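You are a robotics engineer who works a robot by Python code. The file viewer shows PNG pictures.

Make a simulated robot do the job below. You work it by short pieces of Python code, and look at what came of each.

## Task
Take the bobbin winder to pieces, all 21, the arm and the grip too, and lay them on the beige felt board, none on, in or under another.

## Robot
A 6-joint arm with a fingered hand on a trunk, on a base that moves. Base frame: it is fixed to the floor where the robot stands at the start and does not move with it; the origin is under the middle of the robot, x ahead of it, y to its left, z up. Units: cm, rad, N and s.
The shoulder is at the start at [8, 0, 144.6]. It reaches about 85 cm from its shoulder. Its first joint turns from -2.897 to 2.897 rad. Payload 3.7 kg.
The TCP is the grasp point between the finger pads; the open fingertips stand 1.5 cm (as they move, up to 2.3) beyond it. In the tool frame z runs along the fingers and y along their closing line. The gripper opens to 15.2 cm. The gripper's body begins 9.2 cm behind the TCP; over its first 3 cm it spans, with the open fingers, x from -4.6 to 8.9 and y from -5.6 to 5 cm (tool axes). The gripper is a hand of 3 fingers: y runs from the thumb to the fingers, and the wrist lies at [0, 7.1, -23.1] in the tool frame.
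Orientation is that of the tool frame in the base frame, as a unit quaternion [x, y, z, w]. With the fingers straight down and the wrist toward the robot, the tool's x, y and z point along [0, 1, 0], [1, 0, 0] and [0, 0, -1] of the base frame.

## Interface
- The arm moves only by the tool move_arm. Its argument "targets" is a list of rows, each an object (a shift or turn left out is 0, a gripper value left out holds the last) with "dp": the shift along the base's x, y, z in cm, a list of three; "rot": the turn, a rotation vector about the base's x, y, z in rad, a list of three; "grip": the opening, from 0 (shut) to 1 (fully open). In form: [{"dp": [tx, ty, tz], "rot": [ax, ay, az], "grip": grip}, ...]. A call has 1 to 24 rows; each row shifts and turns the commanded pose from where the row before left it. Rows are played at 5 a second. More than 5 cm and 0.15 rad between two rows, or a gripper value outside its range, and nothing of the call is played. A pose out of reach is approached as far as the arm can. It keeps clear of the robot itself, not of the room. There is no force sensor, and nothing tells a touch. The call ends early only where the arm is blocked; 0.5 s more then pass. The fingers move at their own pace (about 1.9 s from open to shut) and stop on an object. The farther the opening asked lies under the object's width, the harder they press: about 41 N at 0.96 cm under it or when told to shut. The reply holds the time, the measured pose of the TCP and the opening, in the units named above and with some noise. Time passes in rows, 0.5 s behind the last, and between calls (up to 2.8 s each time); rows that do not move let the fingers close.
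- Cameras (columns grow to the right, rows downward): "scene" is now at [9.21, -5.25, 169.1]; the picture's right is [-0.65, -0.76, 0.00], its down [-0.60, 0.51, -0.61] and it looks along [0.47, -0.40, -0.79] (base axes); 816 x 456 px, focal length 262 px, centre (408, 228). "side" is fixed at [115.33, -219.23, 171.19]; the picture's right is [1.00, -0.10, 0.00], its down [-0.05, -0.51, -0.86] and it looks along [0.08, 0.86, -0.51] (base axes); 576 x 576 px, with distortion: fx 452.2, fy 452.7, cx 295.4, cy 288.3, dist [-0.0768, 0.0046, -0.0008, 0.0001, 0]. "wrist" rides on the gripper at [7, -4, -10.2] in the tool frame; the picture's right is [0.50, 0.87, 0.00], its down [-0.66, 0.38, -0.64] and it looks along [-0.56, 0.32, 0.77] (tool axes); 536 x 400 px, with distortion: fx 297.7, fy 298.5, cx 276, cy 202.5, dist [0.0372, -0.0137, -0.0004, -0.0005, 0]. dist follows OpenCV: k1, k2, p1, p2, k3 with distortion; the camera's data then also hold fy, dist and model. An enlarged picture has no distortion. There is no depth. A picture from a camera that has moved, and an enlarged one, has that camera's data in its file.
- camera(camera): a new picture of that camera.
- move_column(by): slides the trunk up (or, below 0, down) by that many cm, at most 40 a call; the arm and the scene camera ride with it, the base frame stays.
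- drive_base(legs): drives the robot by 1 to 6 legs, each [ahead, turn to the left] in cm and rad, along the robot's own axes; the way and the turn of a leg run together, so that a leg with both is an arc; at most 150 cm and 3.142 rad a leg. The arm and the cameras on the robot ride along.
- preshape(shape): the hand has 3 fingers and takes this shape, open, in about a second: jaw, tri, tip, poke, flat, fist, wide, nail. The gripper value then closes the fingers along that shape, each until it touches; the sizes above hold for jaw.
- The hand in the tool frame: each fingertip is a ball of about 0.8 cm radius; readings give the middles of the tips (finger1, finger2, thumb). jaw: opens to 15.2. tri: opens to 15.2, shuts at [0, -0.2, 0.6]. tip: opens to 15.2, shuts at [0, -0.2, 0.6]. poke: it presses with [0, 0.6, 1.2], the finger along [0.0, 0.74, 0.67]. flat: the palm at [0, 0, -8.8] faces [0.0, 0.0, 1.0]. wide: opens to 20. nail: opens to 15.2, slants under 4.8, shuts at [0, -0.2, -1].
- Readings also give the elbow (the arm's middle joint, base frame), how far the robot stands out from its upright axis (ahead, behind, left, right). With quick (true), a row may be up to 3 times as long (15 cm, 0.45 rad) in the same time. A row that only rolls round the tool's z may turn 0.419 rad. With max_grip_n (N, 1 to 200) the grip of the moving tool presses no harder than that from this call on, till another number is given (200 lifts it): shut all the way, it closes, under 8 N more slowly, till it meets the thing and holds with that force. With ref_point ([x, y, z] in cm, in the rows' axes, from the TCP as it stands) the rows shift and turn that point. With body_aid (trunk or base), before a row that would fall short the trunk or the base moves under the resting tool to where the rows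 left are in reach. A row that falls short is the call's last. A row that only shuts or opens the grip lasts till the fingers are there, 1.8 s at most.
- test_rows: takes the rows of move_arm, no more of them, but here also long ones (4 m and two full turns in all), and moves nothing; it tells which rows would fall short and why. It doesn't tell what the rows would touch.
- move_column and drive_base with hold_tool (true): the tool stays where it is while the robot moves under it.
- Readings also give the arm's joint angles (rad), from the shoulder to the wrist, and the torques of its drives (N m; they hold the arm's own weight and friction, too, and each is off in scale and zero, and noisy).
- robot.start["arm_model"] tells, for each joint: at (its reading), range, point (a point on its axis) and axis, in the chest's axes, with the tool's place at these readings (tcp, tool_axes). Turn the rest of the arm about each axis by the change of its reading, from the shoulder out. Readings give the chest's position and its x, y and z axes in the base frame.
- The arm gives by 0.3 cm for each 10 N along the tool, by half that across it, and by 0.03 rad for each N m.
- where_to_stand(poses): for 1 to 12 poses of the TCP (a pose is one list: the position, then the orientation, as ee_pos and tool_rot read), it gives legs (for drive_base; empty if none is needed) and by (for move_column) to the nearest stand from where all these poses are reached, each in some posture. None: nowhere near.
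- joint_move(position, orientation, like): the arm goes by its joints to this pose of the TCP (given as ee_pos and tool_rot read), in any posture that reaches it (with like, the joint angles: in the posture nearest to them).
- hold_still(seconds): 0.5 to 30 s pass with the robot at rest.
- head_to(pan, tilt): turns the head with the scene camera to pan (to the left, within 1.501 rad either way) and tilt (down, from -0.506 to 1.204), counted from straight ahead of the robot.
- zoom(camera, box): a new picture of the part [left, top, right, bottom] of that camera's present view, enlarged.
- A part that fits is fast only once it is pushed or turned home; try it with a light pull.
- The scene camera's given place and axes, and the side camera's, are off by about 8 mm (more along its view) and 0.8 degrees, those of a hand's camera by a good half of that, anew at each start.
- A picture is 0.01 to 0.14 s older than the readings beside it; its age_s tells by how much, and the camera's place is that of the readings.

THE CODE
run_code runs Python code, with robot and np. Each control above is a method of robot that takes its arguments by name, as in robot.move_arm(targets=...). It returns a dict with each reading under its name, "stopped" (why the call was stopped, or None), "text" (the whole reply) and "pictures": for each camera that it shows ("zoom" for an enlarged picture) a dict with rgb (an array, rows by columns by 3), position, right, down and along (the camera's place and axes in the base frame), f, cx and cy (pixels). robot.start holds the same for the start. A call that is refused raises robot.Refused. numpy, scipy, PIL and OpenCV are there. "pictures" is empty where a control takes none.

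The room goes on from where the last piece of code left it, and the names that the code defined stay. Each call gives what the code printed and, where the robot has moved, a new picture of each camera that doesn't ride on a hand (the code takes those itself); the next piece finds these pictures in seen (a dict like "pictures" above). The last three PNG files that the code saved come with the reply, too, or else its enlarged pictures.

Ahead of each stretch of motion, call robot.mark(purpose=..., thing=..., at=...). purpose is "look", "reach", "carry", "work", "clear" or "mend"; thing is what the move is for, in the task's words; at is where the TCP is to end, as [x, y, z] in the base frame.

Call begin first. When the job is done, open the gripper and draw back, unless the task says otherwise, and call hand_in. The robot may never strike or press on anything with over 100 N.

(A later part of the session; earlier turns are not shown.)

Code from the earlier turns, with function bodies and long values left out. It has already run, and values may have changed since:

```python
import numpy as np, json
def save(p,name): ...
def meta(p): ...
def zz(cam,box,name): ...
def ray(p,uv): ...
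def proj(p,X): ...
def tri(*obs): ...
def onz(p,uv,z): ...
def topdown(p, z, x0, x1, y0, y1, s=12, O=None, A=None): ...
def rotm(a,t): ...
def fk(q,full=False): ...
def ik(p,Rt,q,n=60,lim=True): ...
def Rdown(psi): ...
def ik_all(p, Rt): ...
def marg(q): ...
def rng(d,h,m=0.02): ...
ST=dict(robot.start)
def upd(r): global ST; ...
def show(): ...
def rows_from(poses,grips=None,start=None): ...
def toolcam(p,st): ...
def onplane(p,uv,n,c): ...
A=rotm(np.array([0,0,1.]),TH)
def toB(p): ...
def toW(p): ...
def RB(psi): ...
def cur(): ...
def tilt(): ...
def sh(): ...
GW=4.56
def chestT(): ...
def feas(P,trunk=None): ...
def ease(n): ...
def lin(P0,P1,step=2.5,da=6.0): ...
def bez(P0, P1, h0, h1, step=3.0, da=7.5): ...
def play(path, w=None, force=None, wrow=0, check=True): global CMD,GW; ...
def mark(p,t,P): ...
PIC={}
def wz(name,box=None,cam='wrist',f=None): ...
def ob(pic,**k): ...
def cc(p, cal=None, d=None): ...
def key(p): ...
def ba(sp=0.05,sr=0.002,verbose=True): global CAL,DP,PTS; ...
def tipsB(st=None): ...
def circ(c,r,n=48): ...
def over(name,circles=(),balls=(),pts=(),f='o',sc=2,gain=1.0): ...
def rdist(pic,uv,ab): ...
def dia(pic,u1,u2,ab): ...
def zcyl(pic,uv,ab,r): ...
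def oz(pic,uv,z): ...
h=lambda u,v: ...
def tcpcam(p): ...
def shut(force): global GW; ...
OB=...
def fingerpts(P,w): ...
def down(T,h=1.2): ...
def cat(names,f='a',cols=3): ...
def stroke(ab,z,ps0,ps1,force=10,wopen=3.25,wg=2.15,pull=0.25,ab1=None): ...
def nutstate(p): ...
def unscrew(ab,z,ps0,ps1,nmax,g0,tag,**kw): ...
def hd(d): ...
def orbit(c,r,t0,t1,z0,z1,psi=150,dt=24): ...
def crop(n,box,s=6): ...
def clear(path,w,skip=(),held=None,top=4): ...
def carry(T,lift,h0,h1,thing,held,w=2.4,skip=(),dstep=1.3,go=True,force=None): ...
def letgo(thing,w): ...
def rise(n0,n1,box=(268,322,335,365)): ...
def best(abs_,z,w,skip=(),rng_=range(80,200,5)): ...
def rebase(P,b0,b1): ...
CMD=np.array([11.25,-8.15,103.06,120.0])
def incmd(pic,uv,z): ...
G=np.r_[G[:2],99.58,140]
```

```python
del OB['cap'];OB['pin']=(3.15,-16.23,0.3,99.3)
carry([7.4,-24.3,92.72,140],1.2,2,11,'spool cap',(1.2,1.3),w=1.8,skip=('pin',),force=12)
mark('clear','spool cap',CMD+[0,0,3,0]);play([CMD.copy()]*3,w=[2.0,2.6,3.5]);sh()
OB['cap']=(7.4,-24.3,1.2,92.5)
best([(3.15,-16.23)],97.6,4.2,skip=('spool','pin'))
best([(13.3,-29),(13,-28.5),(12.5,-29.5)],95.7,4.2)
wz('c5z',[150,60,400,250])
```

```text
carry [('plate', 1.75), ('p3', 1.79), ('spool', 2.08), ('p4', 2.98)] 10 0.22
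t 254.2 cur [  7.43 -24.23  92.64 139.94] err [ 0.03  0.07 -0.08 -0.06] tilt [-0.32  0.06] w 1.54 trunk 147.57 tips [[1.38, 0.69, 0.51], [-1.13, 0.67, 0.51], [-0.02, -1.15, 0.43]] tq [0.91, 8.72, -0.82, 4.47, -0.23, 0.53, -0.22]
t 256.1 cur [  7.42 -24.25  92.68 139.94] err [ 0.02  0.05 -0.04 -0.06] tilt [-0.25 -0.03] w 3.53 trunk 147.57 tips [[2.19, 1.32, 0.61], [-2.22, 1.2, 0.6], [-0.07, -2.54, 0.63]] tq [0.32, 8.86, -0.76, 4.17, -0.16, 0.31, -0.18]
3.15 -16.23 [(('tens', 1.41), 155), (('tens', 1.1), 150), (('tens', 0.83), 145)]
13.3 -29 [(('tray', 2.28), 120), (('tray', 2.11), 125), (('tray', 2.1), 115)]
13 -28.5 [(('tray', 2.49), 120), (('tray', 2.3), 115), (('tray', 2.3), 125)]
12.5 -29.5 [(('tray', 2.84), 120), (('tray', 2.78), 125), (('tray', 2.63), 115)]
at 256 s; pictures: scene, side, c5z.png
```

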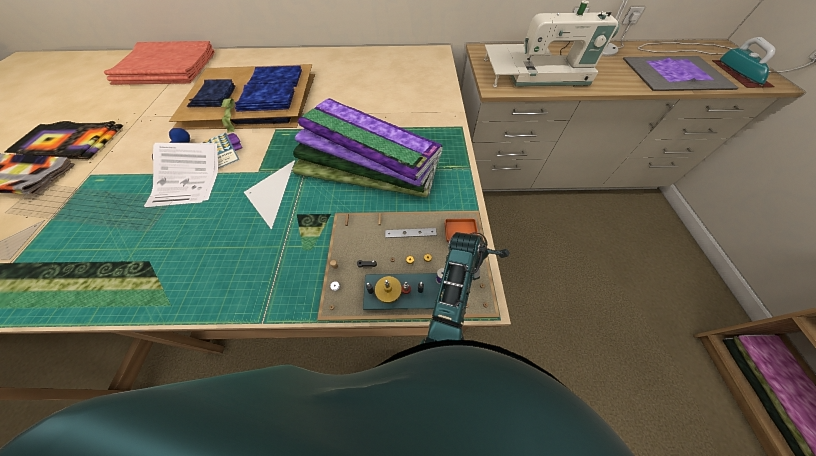

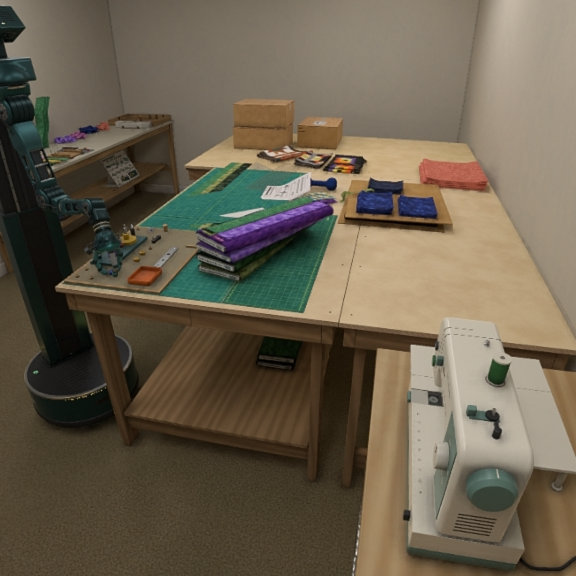

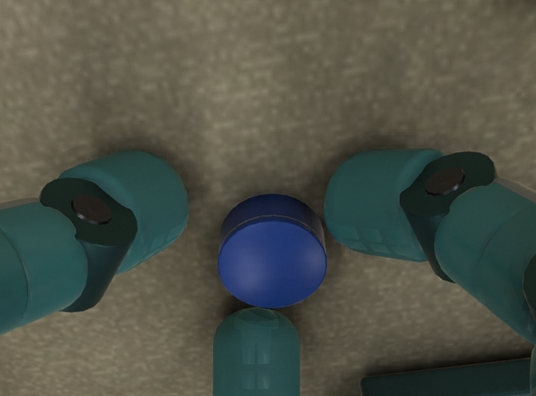

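```python
sp_=np.array([3.14,-16.25])
print([zcyl('c4s',u,sp_,r) for u,r in[((304,452),1.57),((305,463),1.57),((307,472),1.5),((272,292),1.57)]],oz('c4s',(329,512),92.8))
def reach(G,w,thing,lift=3.0,h0=8,h1=4,hover=2.5,skip=(),full=True,wrow=2,step=3.2):
    G=np.array(G,float);H=G+[0,0,hover,0]
    up=[CMD+[0,0,lift*0.4,0],CMD+[0,0,lift,0]];path=up+bez(up[-1],H,h0,h1,step)
    dn=lin(H,G+[0,0,0.35,0],1.3)+[G]
    c1=clear(path[1:],max(w,GW));c2=clear([H]+dn,w,skip=skip);print('reach',c1,c2,round(min(feas(P) for P in path+dn),2))
    assert c1[0][1]>0.05 and c2[0][1]>-0.1
    mark('reach',thing,G);play(path+(dn if full else []),w=w,wrow=wrow);sh()
def grab(w,force):
    play([CMD.copy()],w=w,force=force);sh()
reach(np.r_[sp_,97.9,150],4.4,'spool',lift=3.0,h0=11,h1=4,hover=3.2,skip=('spool','pin'))
grab(2.45,10)
wz('s1z',[170,80,370,260]);wz('s1s',[92,228,132,268],'side')
```

```text
[93.59, 93.26, 92.94, 98.5] [  5.55 -19.47  92.8 ]
reach [('spool', 1.68), ('pin', 2.14), ('cap', 2.38), ('plate', 2.96)] [('tens', 1.26), ('spacerR', 1.87), ('studR', 2.01), ('plate', 3.7)] 0.15
t 258.9 cur [  3.14 -16.36  97.73 149.99] err [ 0.   -0.11 -0.17 -0.01] tilt [-0.11 -0.23] w 4.44 trunk 147.57 tips [[2.62, 1.37, 0.61], [-2.67, 1.49, 0.63], [0.02, -3.05, 0.58]] tq [-0.08, 6.29, -0.76, 4.3, -0.31, 0.54, -0.13]
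t 260.1 cur [  3.14 -16.35  97.7  149.99] err [-0.   -0.1  -0.2  -0.01] tilt [-0.11 -0.23] w 3.1 trunk 147.57 tips [[1.92, 1.06, 0.52], [-1.96, 1.12, 0.5], [-0.04, -2.0, 0.53]] tq [0.28, 7.0, -0.69, 4.41, -0.25, 0.5, -0.18]
at 260 s; pictures: scene, side, s1z.png, s1s.png
```

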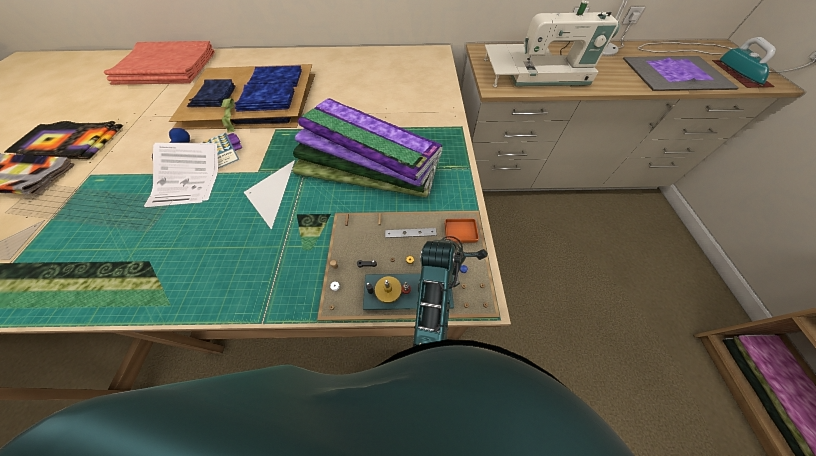

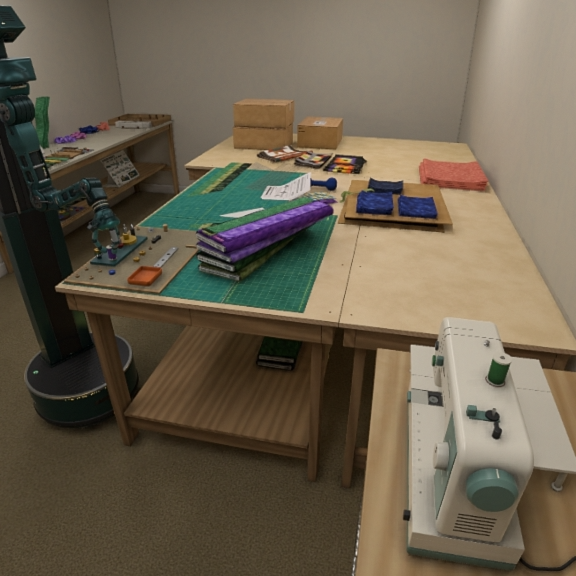

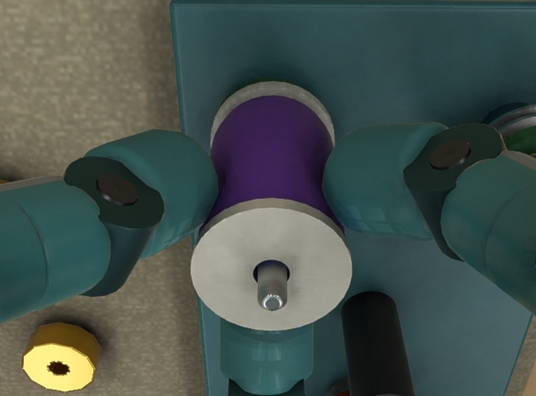

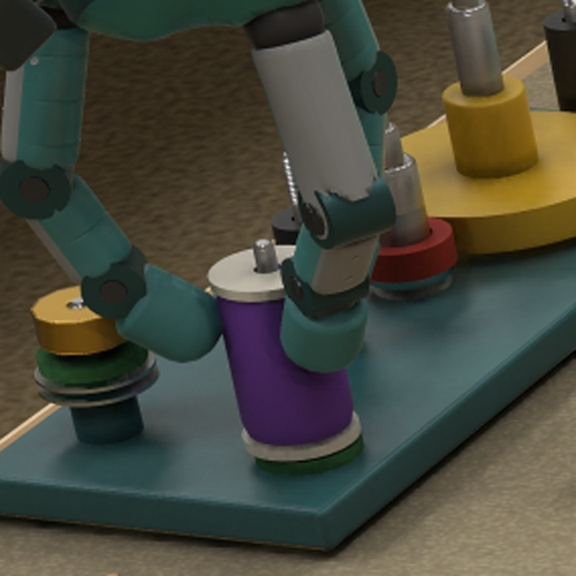

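```python
mark('work','spool',CMD+[0,0,7,0])
play([CMD+[0,0,0.4,0]]+lin(CMD+[0,0,0.4,0],CMD+[0,0,7.0,0],1.1));sh()
wz('s2z',[170,40,370,220]);wz('s2s',[85,210,145,270],'side')
```

```text
t 261.9 cur [  3.15 -16.32 104.83 149.99] err [ 0.01 -0.07 -0.07 -0.01] tilt [-0.11 -0.23] w 3.1 trunk 147.57 tips [[1.78, 1.02, 0.46], [-1.75, 0.97, 0.5], [0.1, -1.81, 0.43]] tq [0.41, 8.05, -0.72, 4.02, -0.21, 0.43, -0.21]
at 262 s; pictures: scene, side, s2z.png, s2s.png
```

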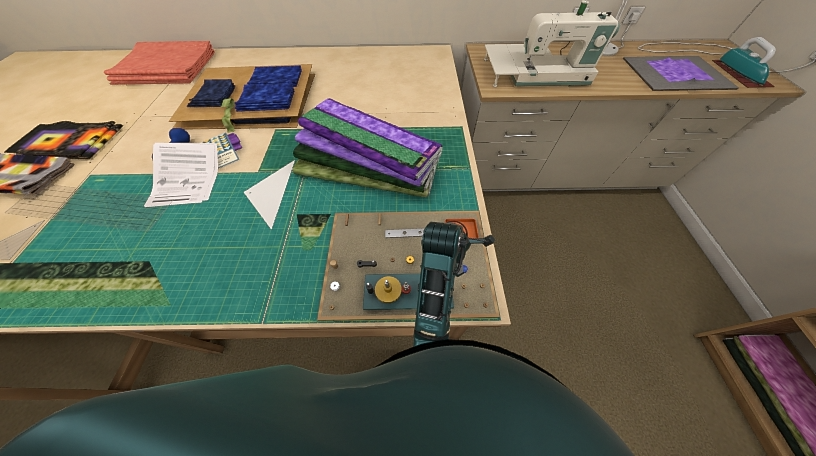

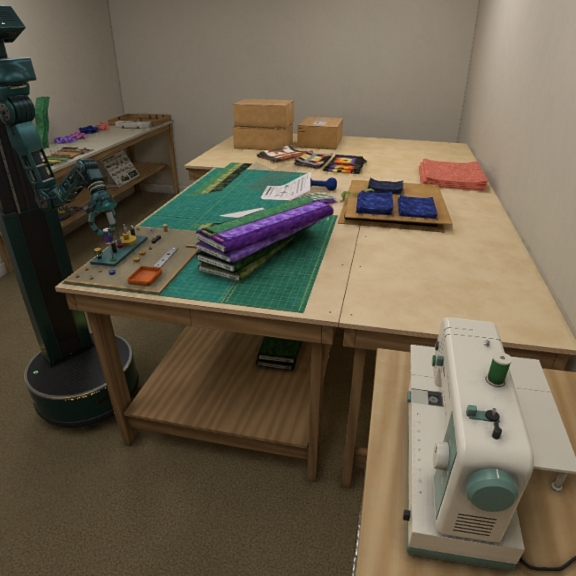

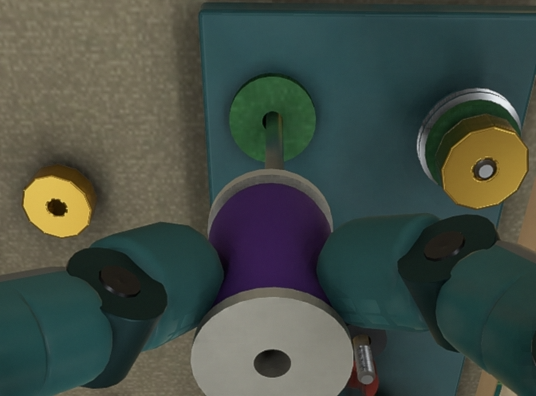

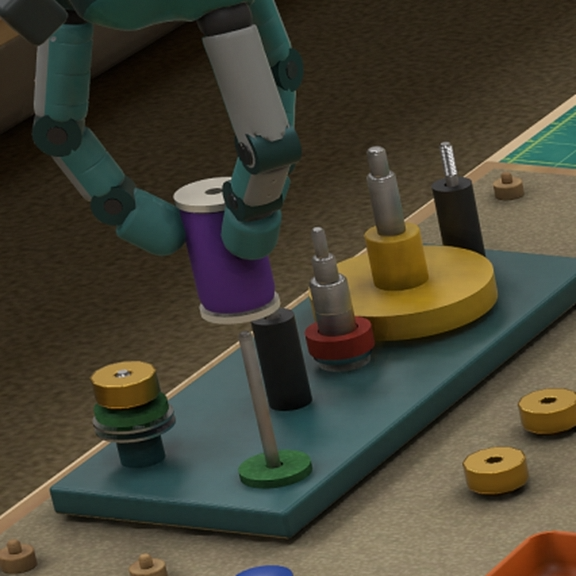

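```python
del OB['spool'];OB['pad']=(3.15,-16.23,1.5,93.25);OB['pin']=(3.15,-16.23,0.3,99.4)
carry([13.6,-29,95.95,122],0,1.5,7,'spool',(1.6,4.7),w=3)
letgo('spool',4.4);OB['spool']=(13.6,-29,1.6,96.6)
print(dia('s2s',(256,355),(302,350),PTS['nutR'][:2]),zcyl('s2s',(290,408),PTS['nutR'][:2],.9),dia('s2s',(434,190),(473,184),PTS['nutL'][:2]),zcyl('s2s',(454,194),PTS['nutL'][:2],.9))
best([tuple(PTS['nutR'][:2])],96.95,3.0,skip=('spacerR','studR'))
best([(13.6,-22.5),(13.6,-23),(14,-22)],95.4,3.0)
```

```text
carry [('pin', 1.21), ('tray', 2.1), ('cap', 3.45), ('tens', 5.04)] 10 0.17
t 264.2 cur [ 13.61 -29.    95.82 121.76] err [ 0.01 -0.   -0.13 -0.24] tilt [-0.16 -0.2 ] w 3.1 trunk 147.57 tips [[1.78, 1.02, 0.46], [-1.75, 0.97, 0.5], [0.1, -1.81, 0.43]] tq [0.42, 13.09, -0.71, 4.59, -0.49, 0.4, -0.18]
dia 1.87 off 0.16 z 95.24 92.97 dia 1.74 off 0.10 z 96.70 96.7
0.0797888736704341 -9.816714613149722 [(('pin', 0.91), 110), (('spinB', 0.76), 115), (('spinB', 0.47), 120)]
13.6 -22.5 [(('tray', 1.65), 135), (('tray', 1.55), 140), (('spool', 1.53), 130)]
13.6 -23 [(('spool', 1.55), 135), (('tray', 1.55), 140), (('tray', 1.46), 145)]
14 -22 [(('tray', 1.64), 125), (('tray', 1.51), 130), (('spool', 1.44), 120)]
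at 266 s; pictures: scene, side
```

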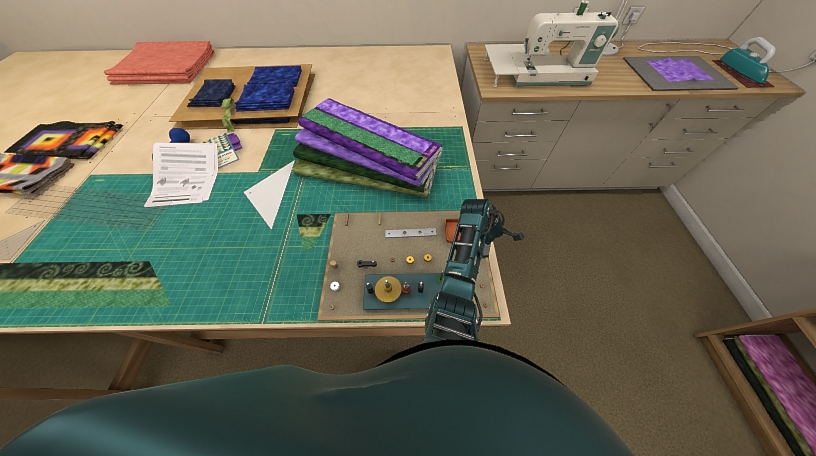

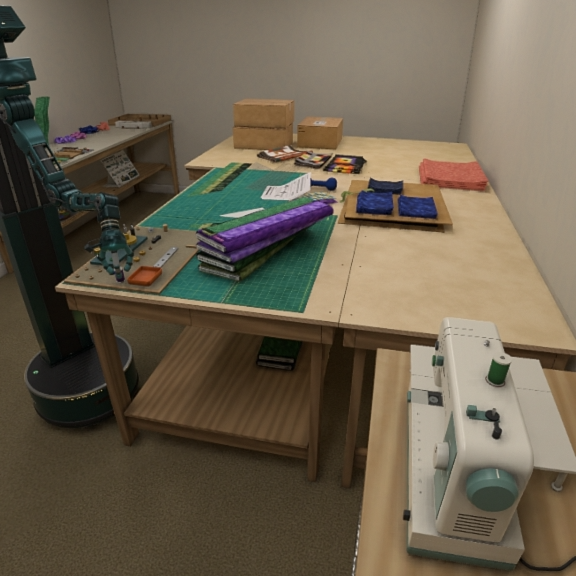

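```python
reach([0.08,-9.82,96.95,113],3.1,'right spacer',lift=3.0,h0=6,h1=4,hover=4.0,skip=('spacerR','studR'),wrow=3)
grab(1.25,8)
wz('p1z',[170,80,370,260])
mark('work','right spacer',CMD+[0,0,7,0])
play([CMD+[0,0,0.4,0]]+lin(CMD+[0,0,0.4,0],CMD+[0,0,6.9,8],1.1));sh()
wz('p2z',[170,80,370,260]);wz('p2s',[85,210,165,290],'side')
```

```text
reach [('spool', 1.44), ('spin', 1.89), ('pin', 1.96), ('studR', 2.2)] [('pin', 0.81), ('spinB', 0.88), ('spin', 1.31), ('tyre', 1.52)] 0.17
t 268.9 cur [  0.13  -9.82  96.82 113.02] err [ 0.05  0.   -0.13  0.02] tilt [-0.24 -0.33] w 2.94 trunk 147.57 tips [[2.12, 1.16, 0.53], [-2.09, 1.15, 0.62], [0.0, -2.38, 0.73]] tq [0.09, 6.66, -0.66, 4.0, -0.56, 0.2, -0.15]
t 270.2 cur [  0.12  -9.82  96.85 113.02] err [ 0.04 -0.   -0.1   0.02] tilt [-0.2  -0.44] w 1.56 trunk 147.57 tips [[1.39, 0.81, 0.56], [-1.25, 0.85, 0.46], [0.05, -1.38, 0.61]] tq [0.16, 7.03, -0.66, 4.19, -0.56, 0.27, -0.13]
t 272.1 cur [  0.08  -9.93 103.74 120.84] err [-0.   -0.11 -0.11 -0.16] tilt [-0.12 -0.3 ] w 1.55 trunk 147.54 tips [[1.39, 0.81, 0.56], [-1.25, 0.85, 0.46], [0.05, -1.38, 0.61]] tq [0.21, 6.71, -0.74, 3.96, -0.4, 0.35, -0.22]
at 272 s; pictures: scene, side, p1z.png, p2z.png, p2s.png
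```

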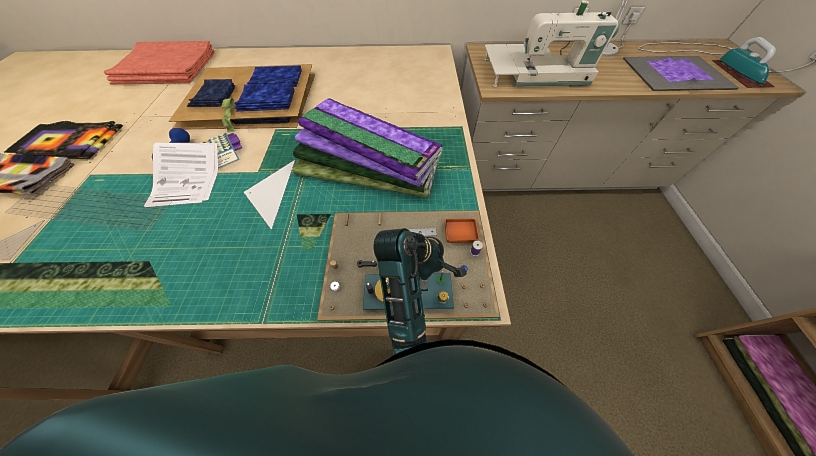

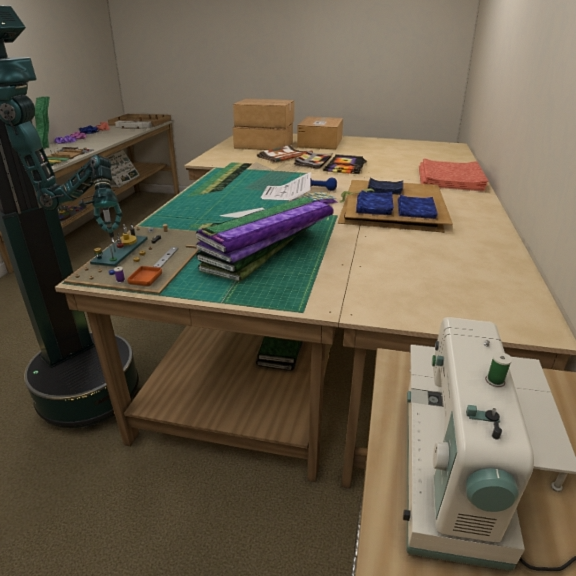

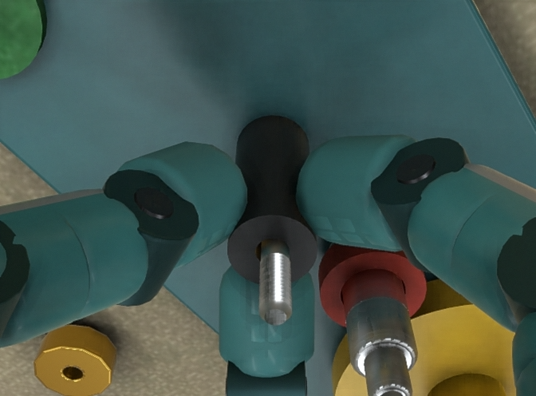

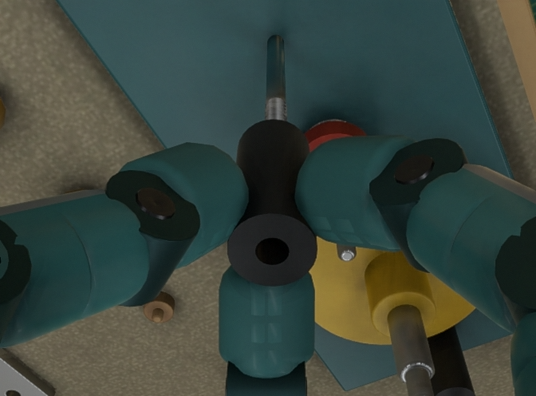

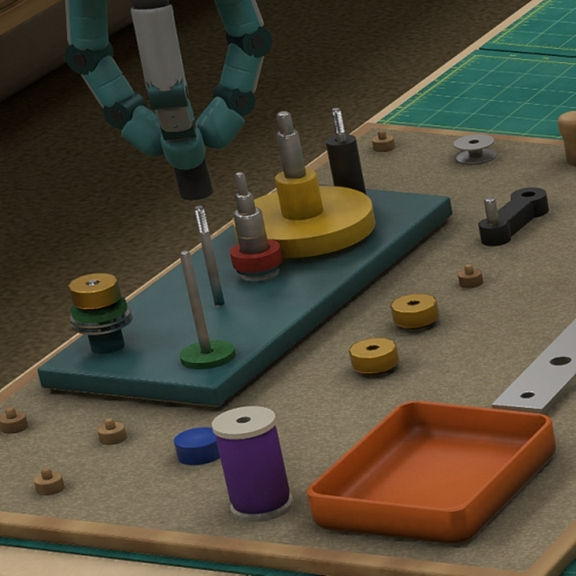

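```python
del OB['spacerR']
carry([13.6,-22.8,95.42,135],0,2.5,9,'right spacer',(0.9,4.1),w=1.6)
letgo('right spacer',3.1);OB['spacerR']=(13.6,-22.8,0.9,95.7)
nT=PTS['tens'][:2].copy();PS=120;oc=nT-8.07*hd(PS-60)
S=np.r_[oc+3.0*hd(0),97.1,PS];H=S+[0,0,2.0,0]
up=[CMD+[0,0,1.2,0],CMD+[0,0,3.0,0]];path=up+bez(up[-1],H,6,6,2.4)+[S+[0,0,0.8,0],S];n=len(path)
ws=[3.1]*3+[float(v) for v in np.minimum(14.4,3.1+1.6*np.arange(1,n-2))]
for P_,wi in zip(path,ws):print(P_,round(wi,1),clear([P_],wi,top=2),clear([P_],max(3.1,wi-1.5),top=1),round(feas(P_),2))
o_=orbit(oc,1.55,0,360,97.1,97.1,PS);print(clear(o_,14.4,skip=('tens',)),min(feas(P) for P in o_))
def trow(path):
    rows=[];P0=CMD
    for P in path:rows.append(dict(dp=[float(v) for v in A@(P-P0)[:3]],rot=[0.,0.,float(np.radians(P[3]-P0[3]))]));P0=P
    print(robot.test_rows(targets=rows)['text'])
trow(path+o_[::2])
```

```text
carry [('pin', 1.4), ('spool', 1.74), ('studR', 1.96), ('tray', 1.96)] 11 0.18
t 274.6 cur [ 13.57 -22.88  95.36 135.05] err [-0.03 -0.08 -0.06  0.05] tilt [-0.14 -0.22] w 1.47 trunk 147.54 tips [[1.39, 0.81, 0.56], [-1.25, 0.85, 0.46], [0.05, -1.38, 0.61]] tq [0.39, 11.25, -0.75, 4.34, -0.37, 0.5, -0.15]
[ 13.6  -22.8   96.62 135.  ] 3.1 [('spacerR', 0.68), ('spool', 1.78)] [('spacerR', 0.68)] 0.43
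[ 13.6  -22.8   98.42 135.  ] 3.1 [('spacerR', 1.77), ('spool', 2.53)] [('spacerR', 1.77)] 0.41
[ 12.85 -22.82 100.41 134.36] 3.1 [('spacerR', 3.43), ('spool', 3.59)] [('spacerR', 3.43)] 0.39
[ 11.15 -22.86 101.74 132.92] 4.7 [('spool', 4.27), ('spacerR', 4.84)] [('spool', 4.57)] 0.38
[  9.14 -22.9  102.56 131.22] 6.3 [('spool', 4.93), ('spacerR', 6.01)] [('spool', 5.23)] 0.37
[  7.02 -22.95 103.04 129.42] 7.9 [('spool', 5.62), ('pin', 5.65)] [('pin', 5.71)] 0.37
[  4.86 -23.   103.26 127.59] 9.5 [('pin', 4.25), ('spool', 6.45)] [('pin', 4.31)] 0.38
[  2.69 -23.05 103.23 125.75] 11.1 [('pin', 3.04), ('spool', 7.43)] [('pin', 3.12)] 0.38
[  0.54 -23.1  102.93 123.93] 12.7 [('pin', 2.16), ('tens', 6.74)] [('pin', 2.25)] 0.39
[ -1.52 -23.15 102.28 122.18] 14.3 [('pin', 1.58), ('tens', 5.26)] [('pin', 1.75)] 0.41
[ -3.31 -23.19 101.07 120.67] 14.4 [('pin', 1.61), ('tens', 3.38)] [('pin', 1.82)] 0.41
[ -4.09 -23.21  99.1  120.  ] 14.4 [('tens', 1.35), ('pin', 1.41)] [('tens', 1.2)] 0.44
[ -4.09 -23.21  97.9  120.  ] 14.4 [('tens', 0.65), ('pin', 1.37)] [('tens', 0.42)] 0.48
[ -4.09 -23.21  97.1  120.  ] 14.4 [('tens', 0.58), ('pin', 1.36)] [('tens', 0.33)] 0.5
[('studR', 2.53), ('pin', 2.64), ('plate', 2.9), ('p6', 3.4)] 0.38567298425045715
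every row is in reach
fingertips at the last pose, as now bent (base frame): [[47.0, -59.5, 96.3], [50.9, -58.7, 96.3], [49.8, -62.6, 96.3]]
at 276 s; pictures: scene, side
```

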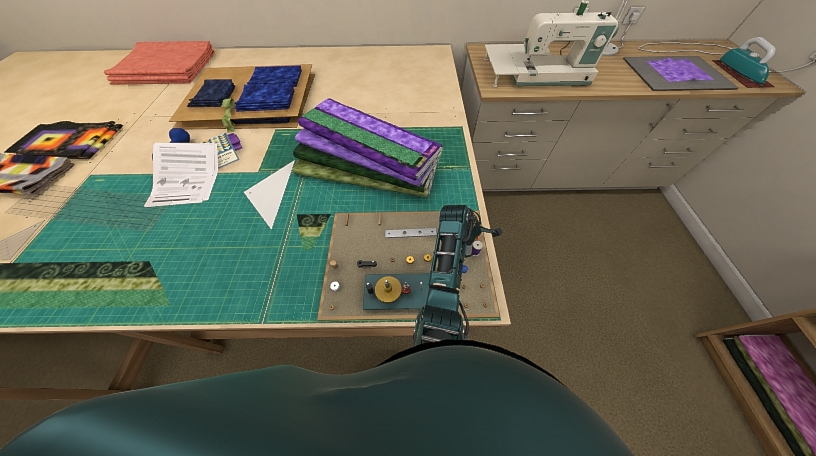

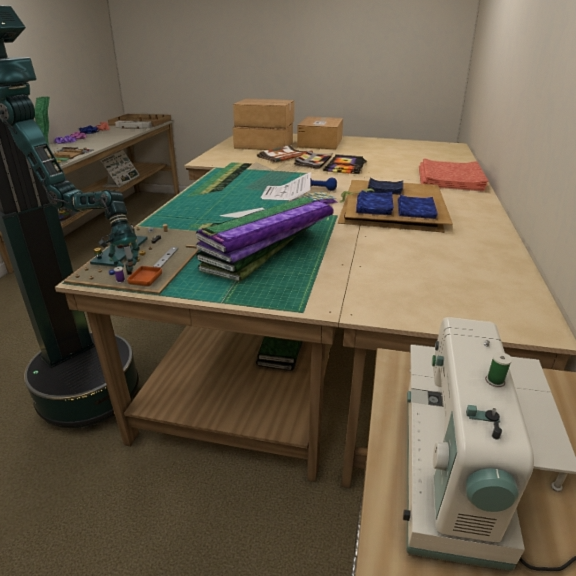

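```python
mark('reach','tension nut',S);play(path,w=ws,force=40);sh();print(tipsB())
wz('t0');wz('t0z',[255,205,375,295]);wz('t0s',[86,237,116,267],'side')
```

```text
t 279.3 cur [ -4.15 -23.28  96.99 120.03] err [-0.06 -0.07 -0.11  0.03] tilt [-0.56  0.13] w 14.23 trunk 147.54 tips [[7.08, 3.97, 0.58], [-6.99, 4.03, 0.59], [0.03, -8.02, 0.62]] tq [0.15, 4.85, -0.75, 4.42, -0.44, 0.49, -0.15]
[[-12.27 -23.39  96.49]
 [ -0.12 -16.29  96.38]
 [ -0.17 -30.24  96.32]]
at 279 s; pictures: scene, side, t0.png, t0z.png, t0s.png
```

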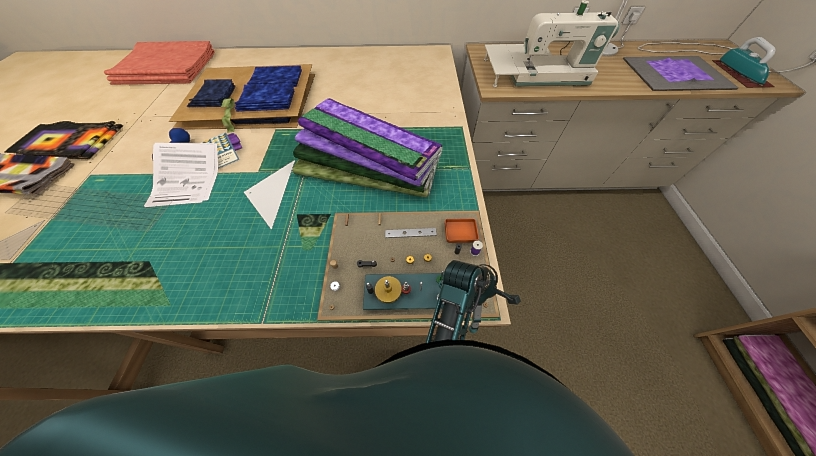

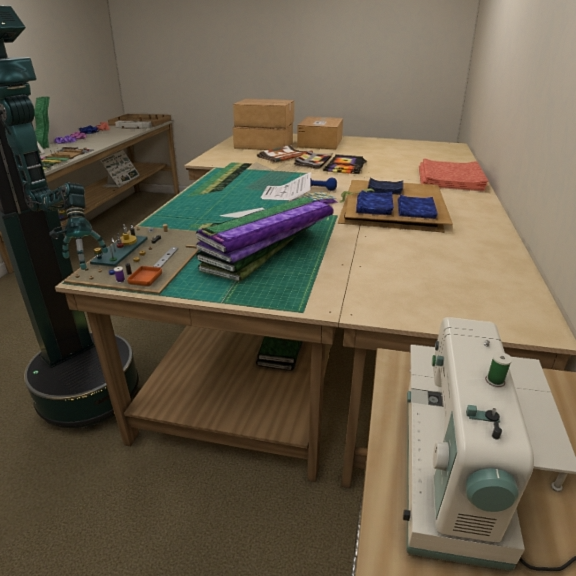

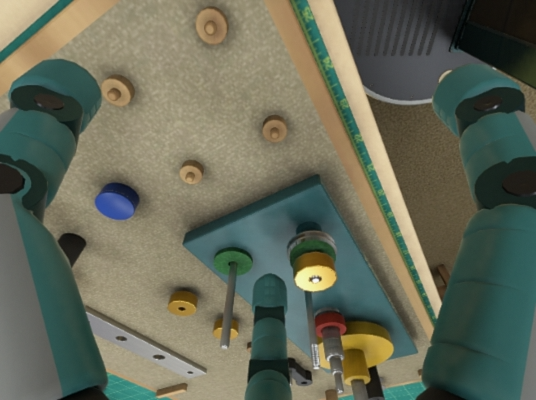

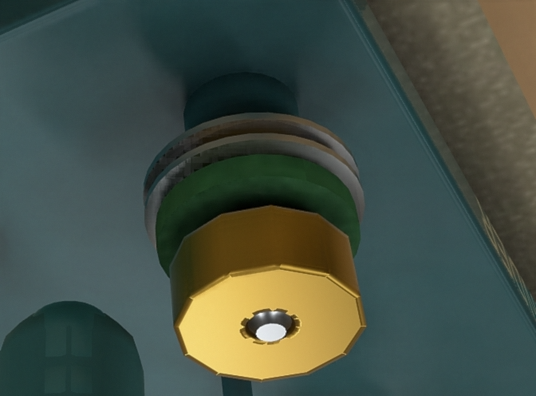

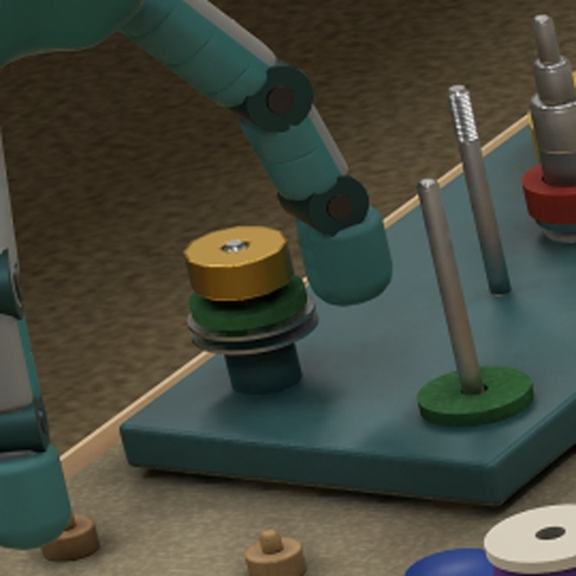

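```python
r_=incmd('t0z',(270,333),96.92);ob('t0z',tens=(270,333));ob('t0',p6=(208.5,29),p5=(273,135),p3=(189,178),p4=(111,95))
nTc=0.5*(nT+r_[:2]);oc=nTc-8.07*hd(PS-60)
TB=(184,232,262,290)
path=[np.r_[oc+2.3*hd(14),97.0,PS],np.r_[oc+1.8*hd(34),96.97,PS],np.r_[oc+1.55*hd(60),96.95,PS]]+orbit(oc,1.55,60,420,96.95,96.98,PS)
mark('work','tension nut',path[-1]);play(path);sh();print(tipsB())
wz('t1s',[86,237,116,267],'side');print(rise('t0s','t1s',TB));wz('t1z',[215,215,325,300])
```

```text
seen [ -3.04 -16.28  96.92] in cmd [ -3.13 -16.17  97.  ]
t 283.4 cur [ -6.2  -21.7   96.64 120.03] err [ 0.15  0.15 -0.34  0.03] tilt [-0.3   0.12] w 14.53 trunk 147.55 tips [[7.08, 3.97, 0.58], [-7.32, 4.23, 0.58], [0.03, -8.02, 0.62]] tq [0.94, 3.96, -0.58, 4.21, -0.7, 0.12, -0.45]
[[-14.32 -21.8   96.1 ]
 [ -1.98 -14.37  96.05]
 [ -2.22 -28.65  95.98]]
(np.float64(0.044), np.float64(0.5), 0.98)
at 283 s; pictures: scene, side, t1s.png, t1z.png
```

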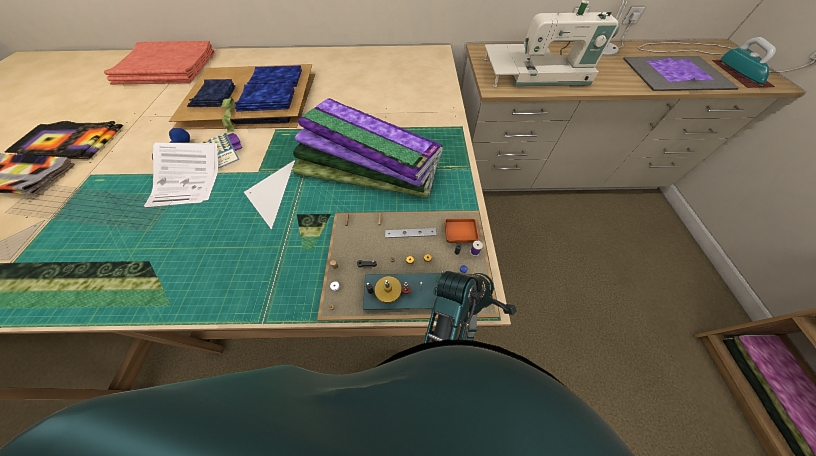

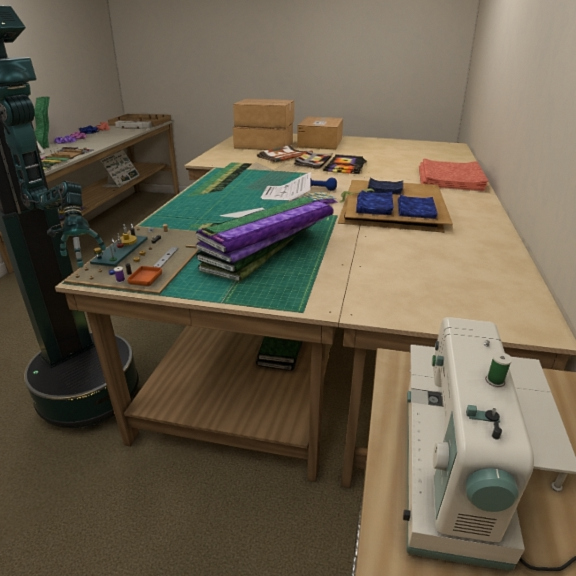

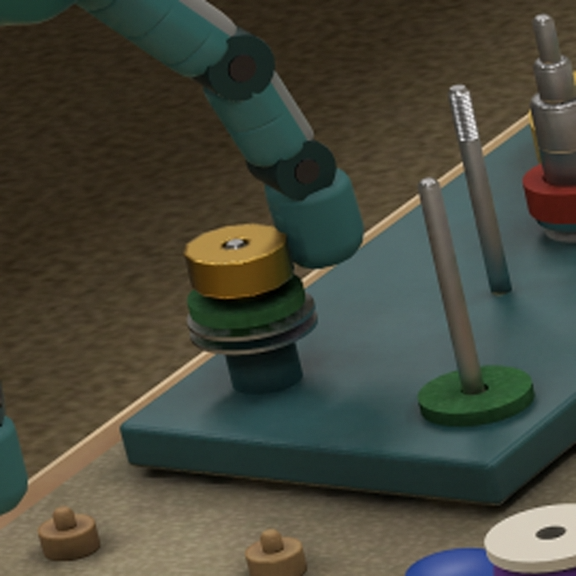

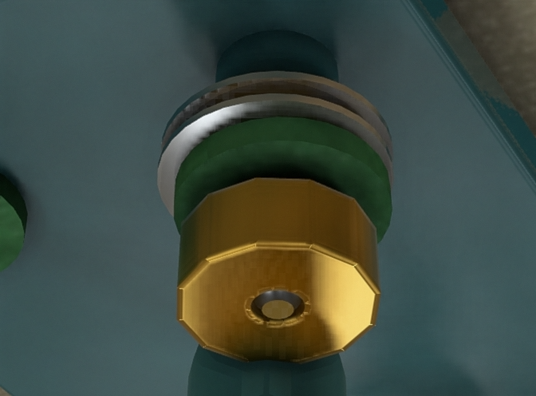

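```python
h_=0.044
for k in range(8):
    no=2 if h_<0.17 else 1
    play(orbit(oc,1.55,60,60+360*no,97.1+h_,97.1+h_+0.045*no,PS,30))
    wz('t2s',[86,237,116,267],'side');h2=rise('t0s','t2s',TB);print(no,h2,ST['fingertips'][1],cur()-CMD)
    if h2[0]<h_+0.015 or h2[0]>0.34 or h2[1]<-11*h2[0]-1.8:h_=h2[0];break
    h_=h2[0]
wz('t2z',[215,215,325,300])
```

```text
2 (np.float64(0.121), np.float64(0.0), 0.97) [-7.39, 4.3, 0.57] [ 0.03  0.03 -0.26  0.03]
2 (np.float64(0.231), np.float64(0.0), 0.96) [-7.4, 4.32, 0.36] [-0.01  0.   -0.37  0.03]
1 (np.float64(0.291), np.float64(0.25), 0.96) [-7.4, 4.32, 0.36] [-0.02  0.02 -0.41  0.03]
1 (np.float64(0.324), np.float64(-1.75), 0.95) [-7.44, 4.24, 0.38] [ 0.03 -0.01 -0.47  0.03]
1 (np.float64(0.363), np.float64(-4.75), 0.94) [-7.25, 4.23, 0.48] [ 0.06  0.03 -0.47  0.03]
at 303 s; pictures: scene, side, t2s.png, t2z.png
```

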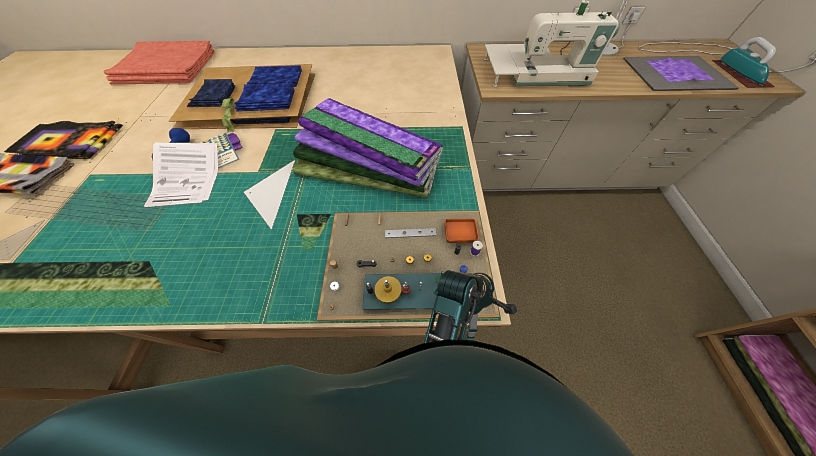

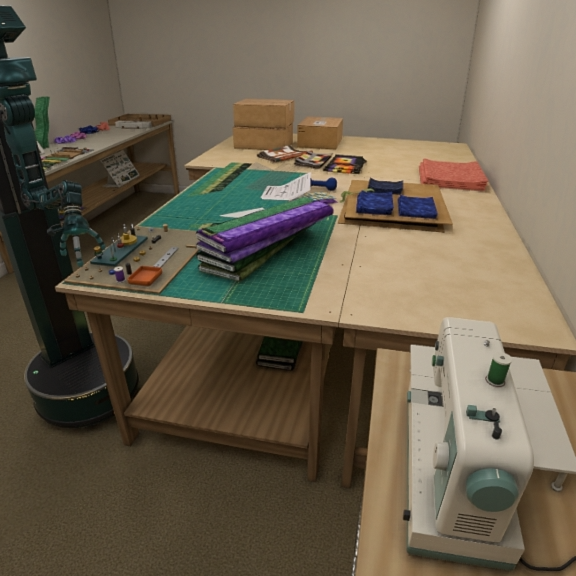

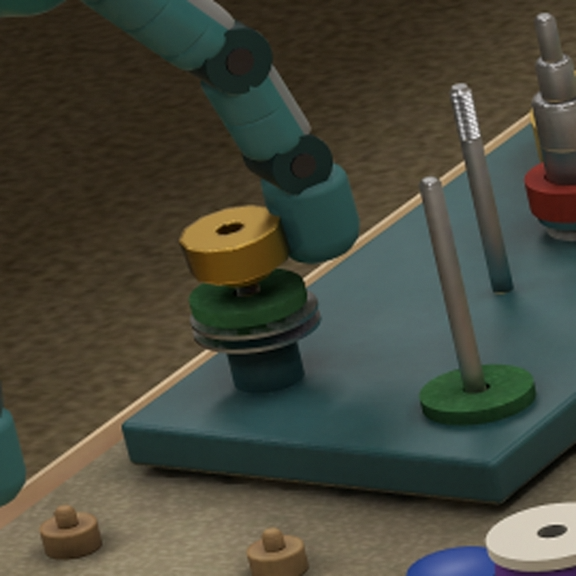

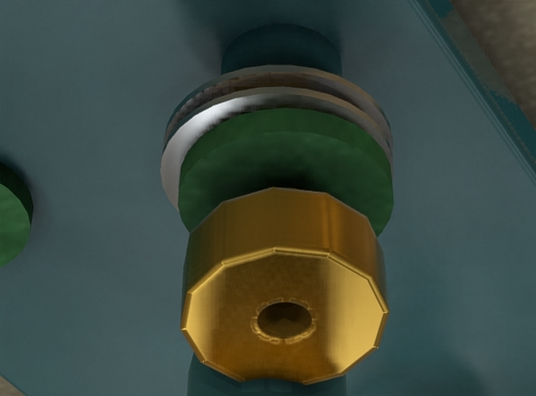

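```python
nT2=nTc+[0.04,0.02];G=np.r_[nT2,97.38,120]
path=lin(CMD,G,0.8);n=len(path)
ws=[14.4,15.0]+[float(v) for v in np.linspace(13.2,4.6,n-2)];path+=[G];ws+=[3.7]
for P_,wi in zip(path,ws):print(P_,round(wi,1),round(np.linalg.norm(P_[:2]+(wi/2+0.8)*hd(60)-nT2),2),clear([P_],wi,skip=('tens',))[:1])
mark('reach','tension nut',G);play(path,w=ws,force=10);sh()
wz('t3z',[185,105,365,265])
```

```text
[ -5.99 -21.22  97.46 120.  ] 14.4 2.17 [('studR', 1.8)]
[ -5.62 -20.59  97.45 120.  ] 15.0 3.2 [('studR', 0.79)]
[ -5.25 -19.96  97.44 120.  ] 13.2 3.03 [('studR', 0.95)]
[ -4.89 -19.33  97.43 120.  ] 11.8 3.04 [('studR', 0.9)]
[ -4.52 -18.7   97.42 120.  ] 10.3 3.05 [('studR', 0.84)]
[ -4.15 -18.07  97.41 120.  ] 8.9 3.06 [('studR', 0.79)]
[ -3.79 -17.44  97.4  120.  ] 7.5 3.08 [('studR', 0.72)]
[ -3.42 -16.81  97.39 120.  ] 6.0 3.09 [('studR', 0.63)]
[ -3.05 -16.18  97.38 120.  ] 4.6 3.1 [('studR', 0.55)]
[ -3.05 -16.18  97.38 120.  ] 3.7 2.65 [('studR', 0.9)]
t 310.0 cur [ -3.01 -15.99  96.81 119.35] err [ 0.04  0.19 -0.57 -0.65] tilt [-0.3   0.12] w 6.36 trunk 147.58 tips [[1.63, 1.05, 0.45], [-6.53, 3.71, 0.66], [0.04, -2.35, 0.29]] tq [1.62, 4.52, -0.64, 4.05, -1.47, 0.47, -0.84]
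at 310 s; pictures: scene, side, t3z.png
```

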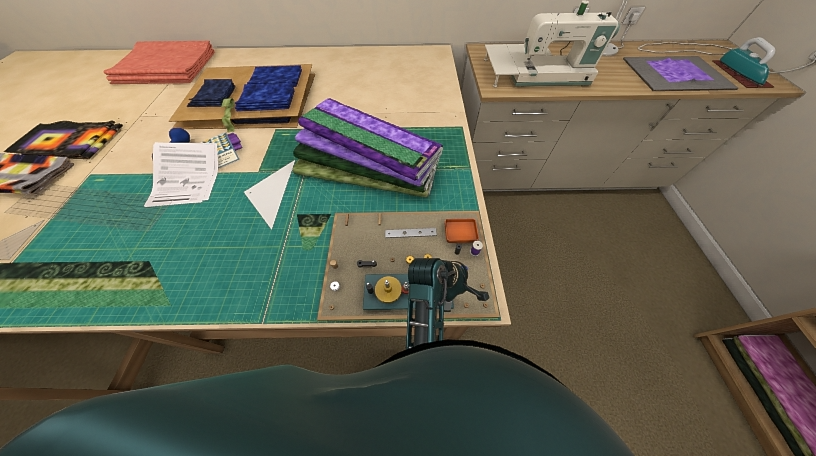

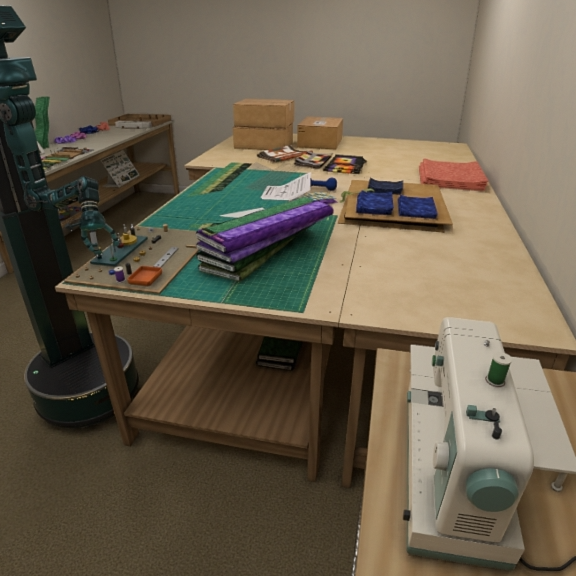

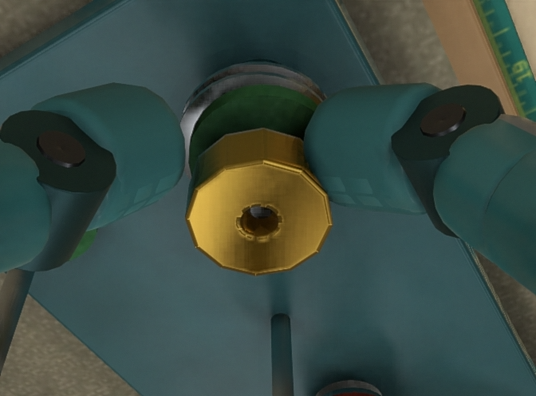

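```python
print(tipsB(),tcpcam(PIC['t3z']));wz('t3');wz('t3y',[200,230,340,340]);wz('t3s',[88,225,128,265],'side')
```

```text
[[ -4.95 -15.87  96.37]
 [  0.86  -9.56  96.14]
 [ -1.9  -18.06  96.51]] [ -2.9  -16.14  97.06 119.22]
at 313 s; pictures: t3.png, t3y.png, t3s.png
```

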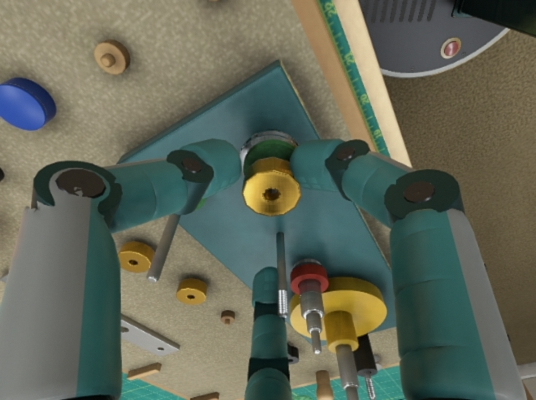

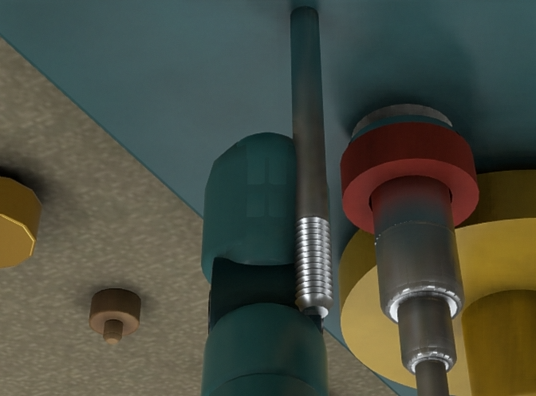

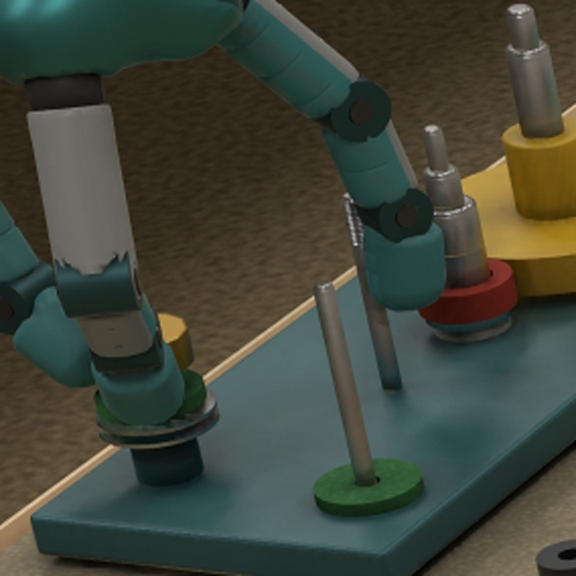

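```python
mark('mend','tension nut',G)
G=np.r_[nT2,97.55,105]
play([np.r_[nT2,97.45,113],G,G],w=[9.0,12.0,14.2],force=40);sh()
play([G],w=3.9);sh()
wz('t4z',[185,105,365,265]);wz('t4s',[88,225,128,265],'side');print(tcpcam(PIC['t4z']))
print(oz('t4s',(32,515),92.85),oz('t0s',(122,428),92.85),oz('c4s',(329,512),92.85),oz('t3s',(376,563),92.85))
```

```text
t 315.4 cur [ -3.02 -16.3   97.12 105.11] err [ 0.03 -0.12 -0.43  0.11] tilt [-0.22 -0.06] w 14.16 trunk 147.58 tips [[6.85, 4.01, 0.59], [-6.88, 4.04, 0.57], [0.03, -7.96, 0.62]] tq [0.39, 5.36, -0.63, 4.15, -0.53, 0.21, -0.19]
t 318.1 cur [ -3.01 -16.31  97.11 105.11] err [ 0.04 -0.13 -0.44  0.11] tilt [-0.22 -0.06] w 3.92 trunk 147.58 tips [[2.48, 1.33, 0.66], [-2.55, 1.43, 0.59], [0.02, -2.82, 0.59]] tq [0.48, 5.87, -0.61, 4.14, -0.54, 0.2, -0.19]
[ -2.93 -16.26  97.13 105.15]
[ -5.45 -19.36  92.85] [ -5.37 -19.54  92.85] [  5.61 -19.55  92.85] [  5.63 -20.13  92.85]
at 318 s; pictures: scene, side, t4z.png, t4s.png
```

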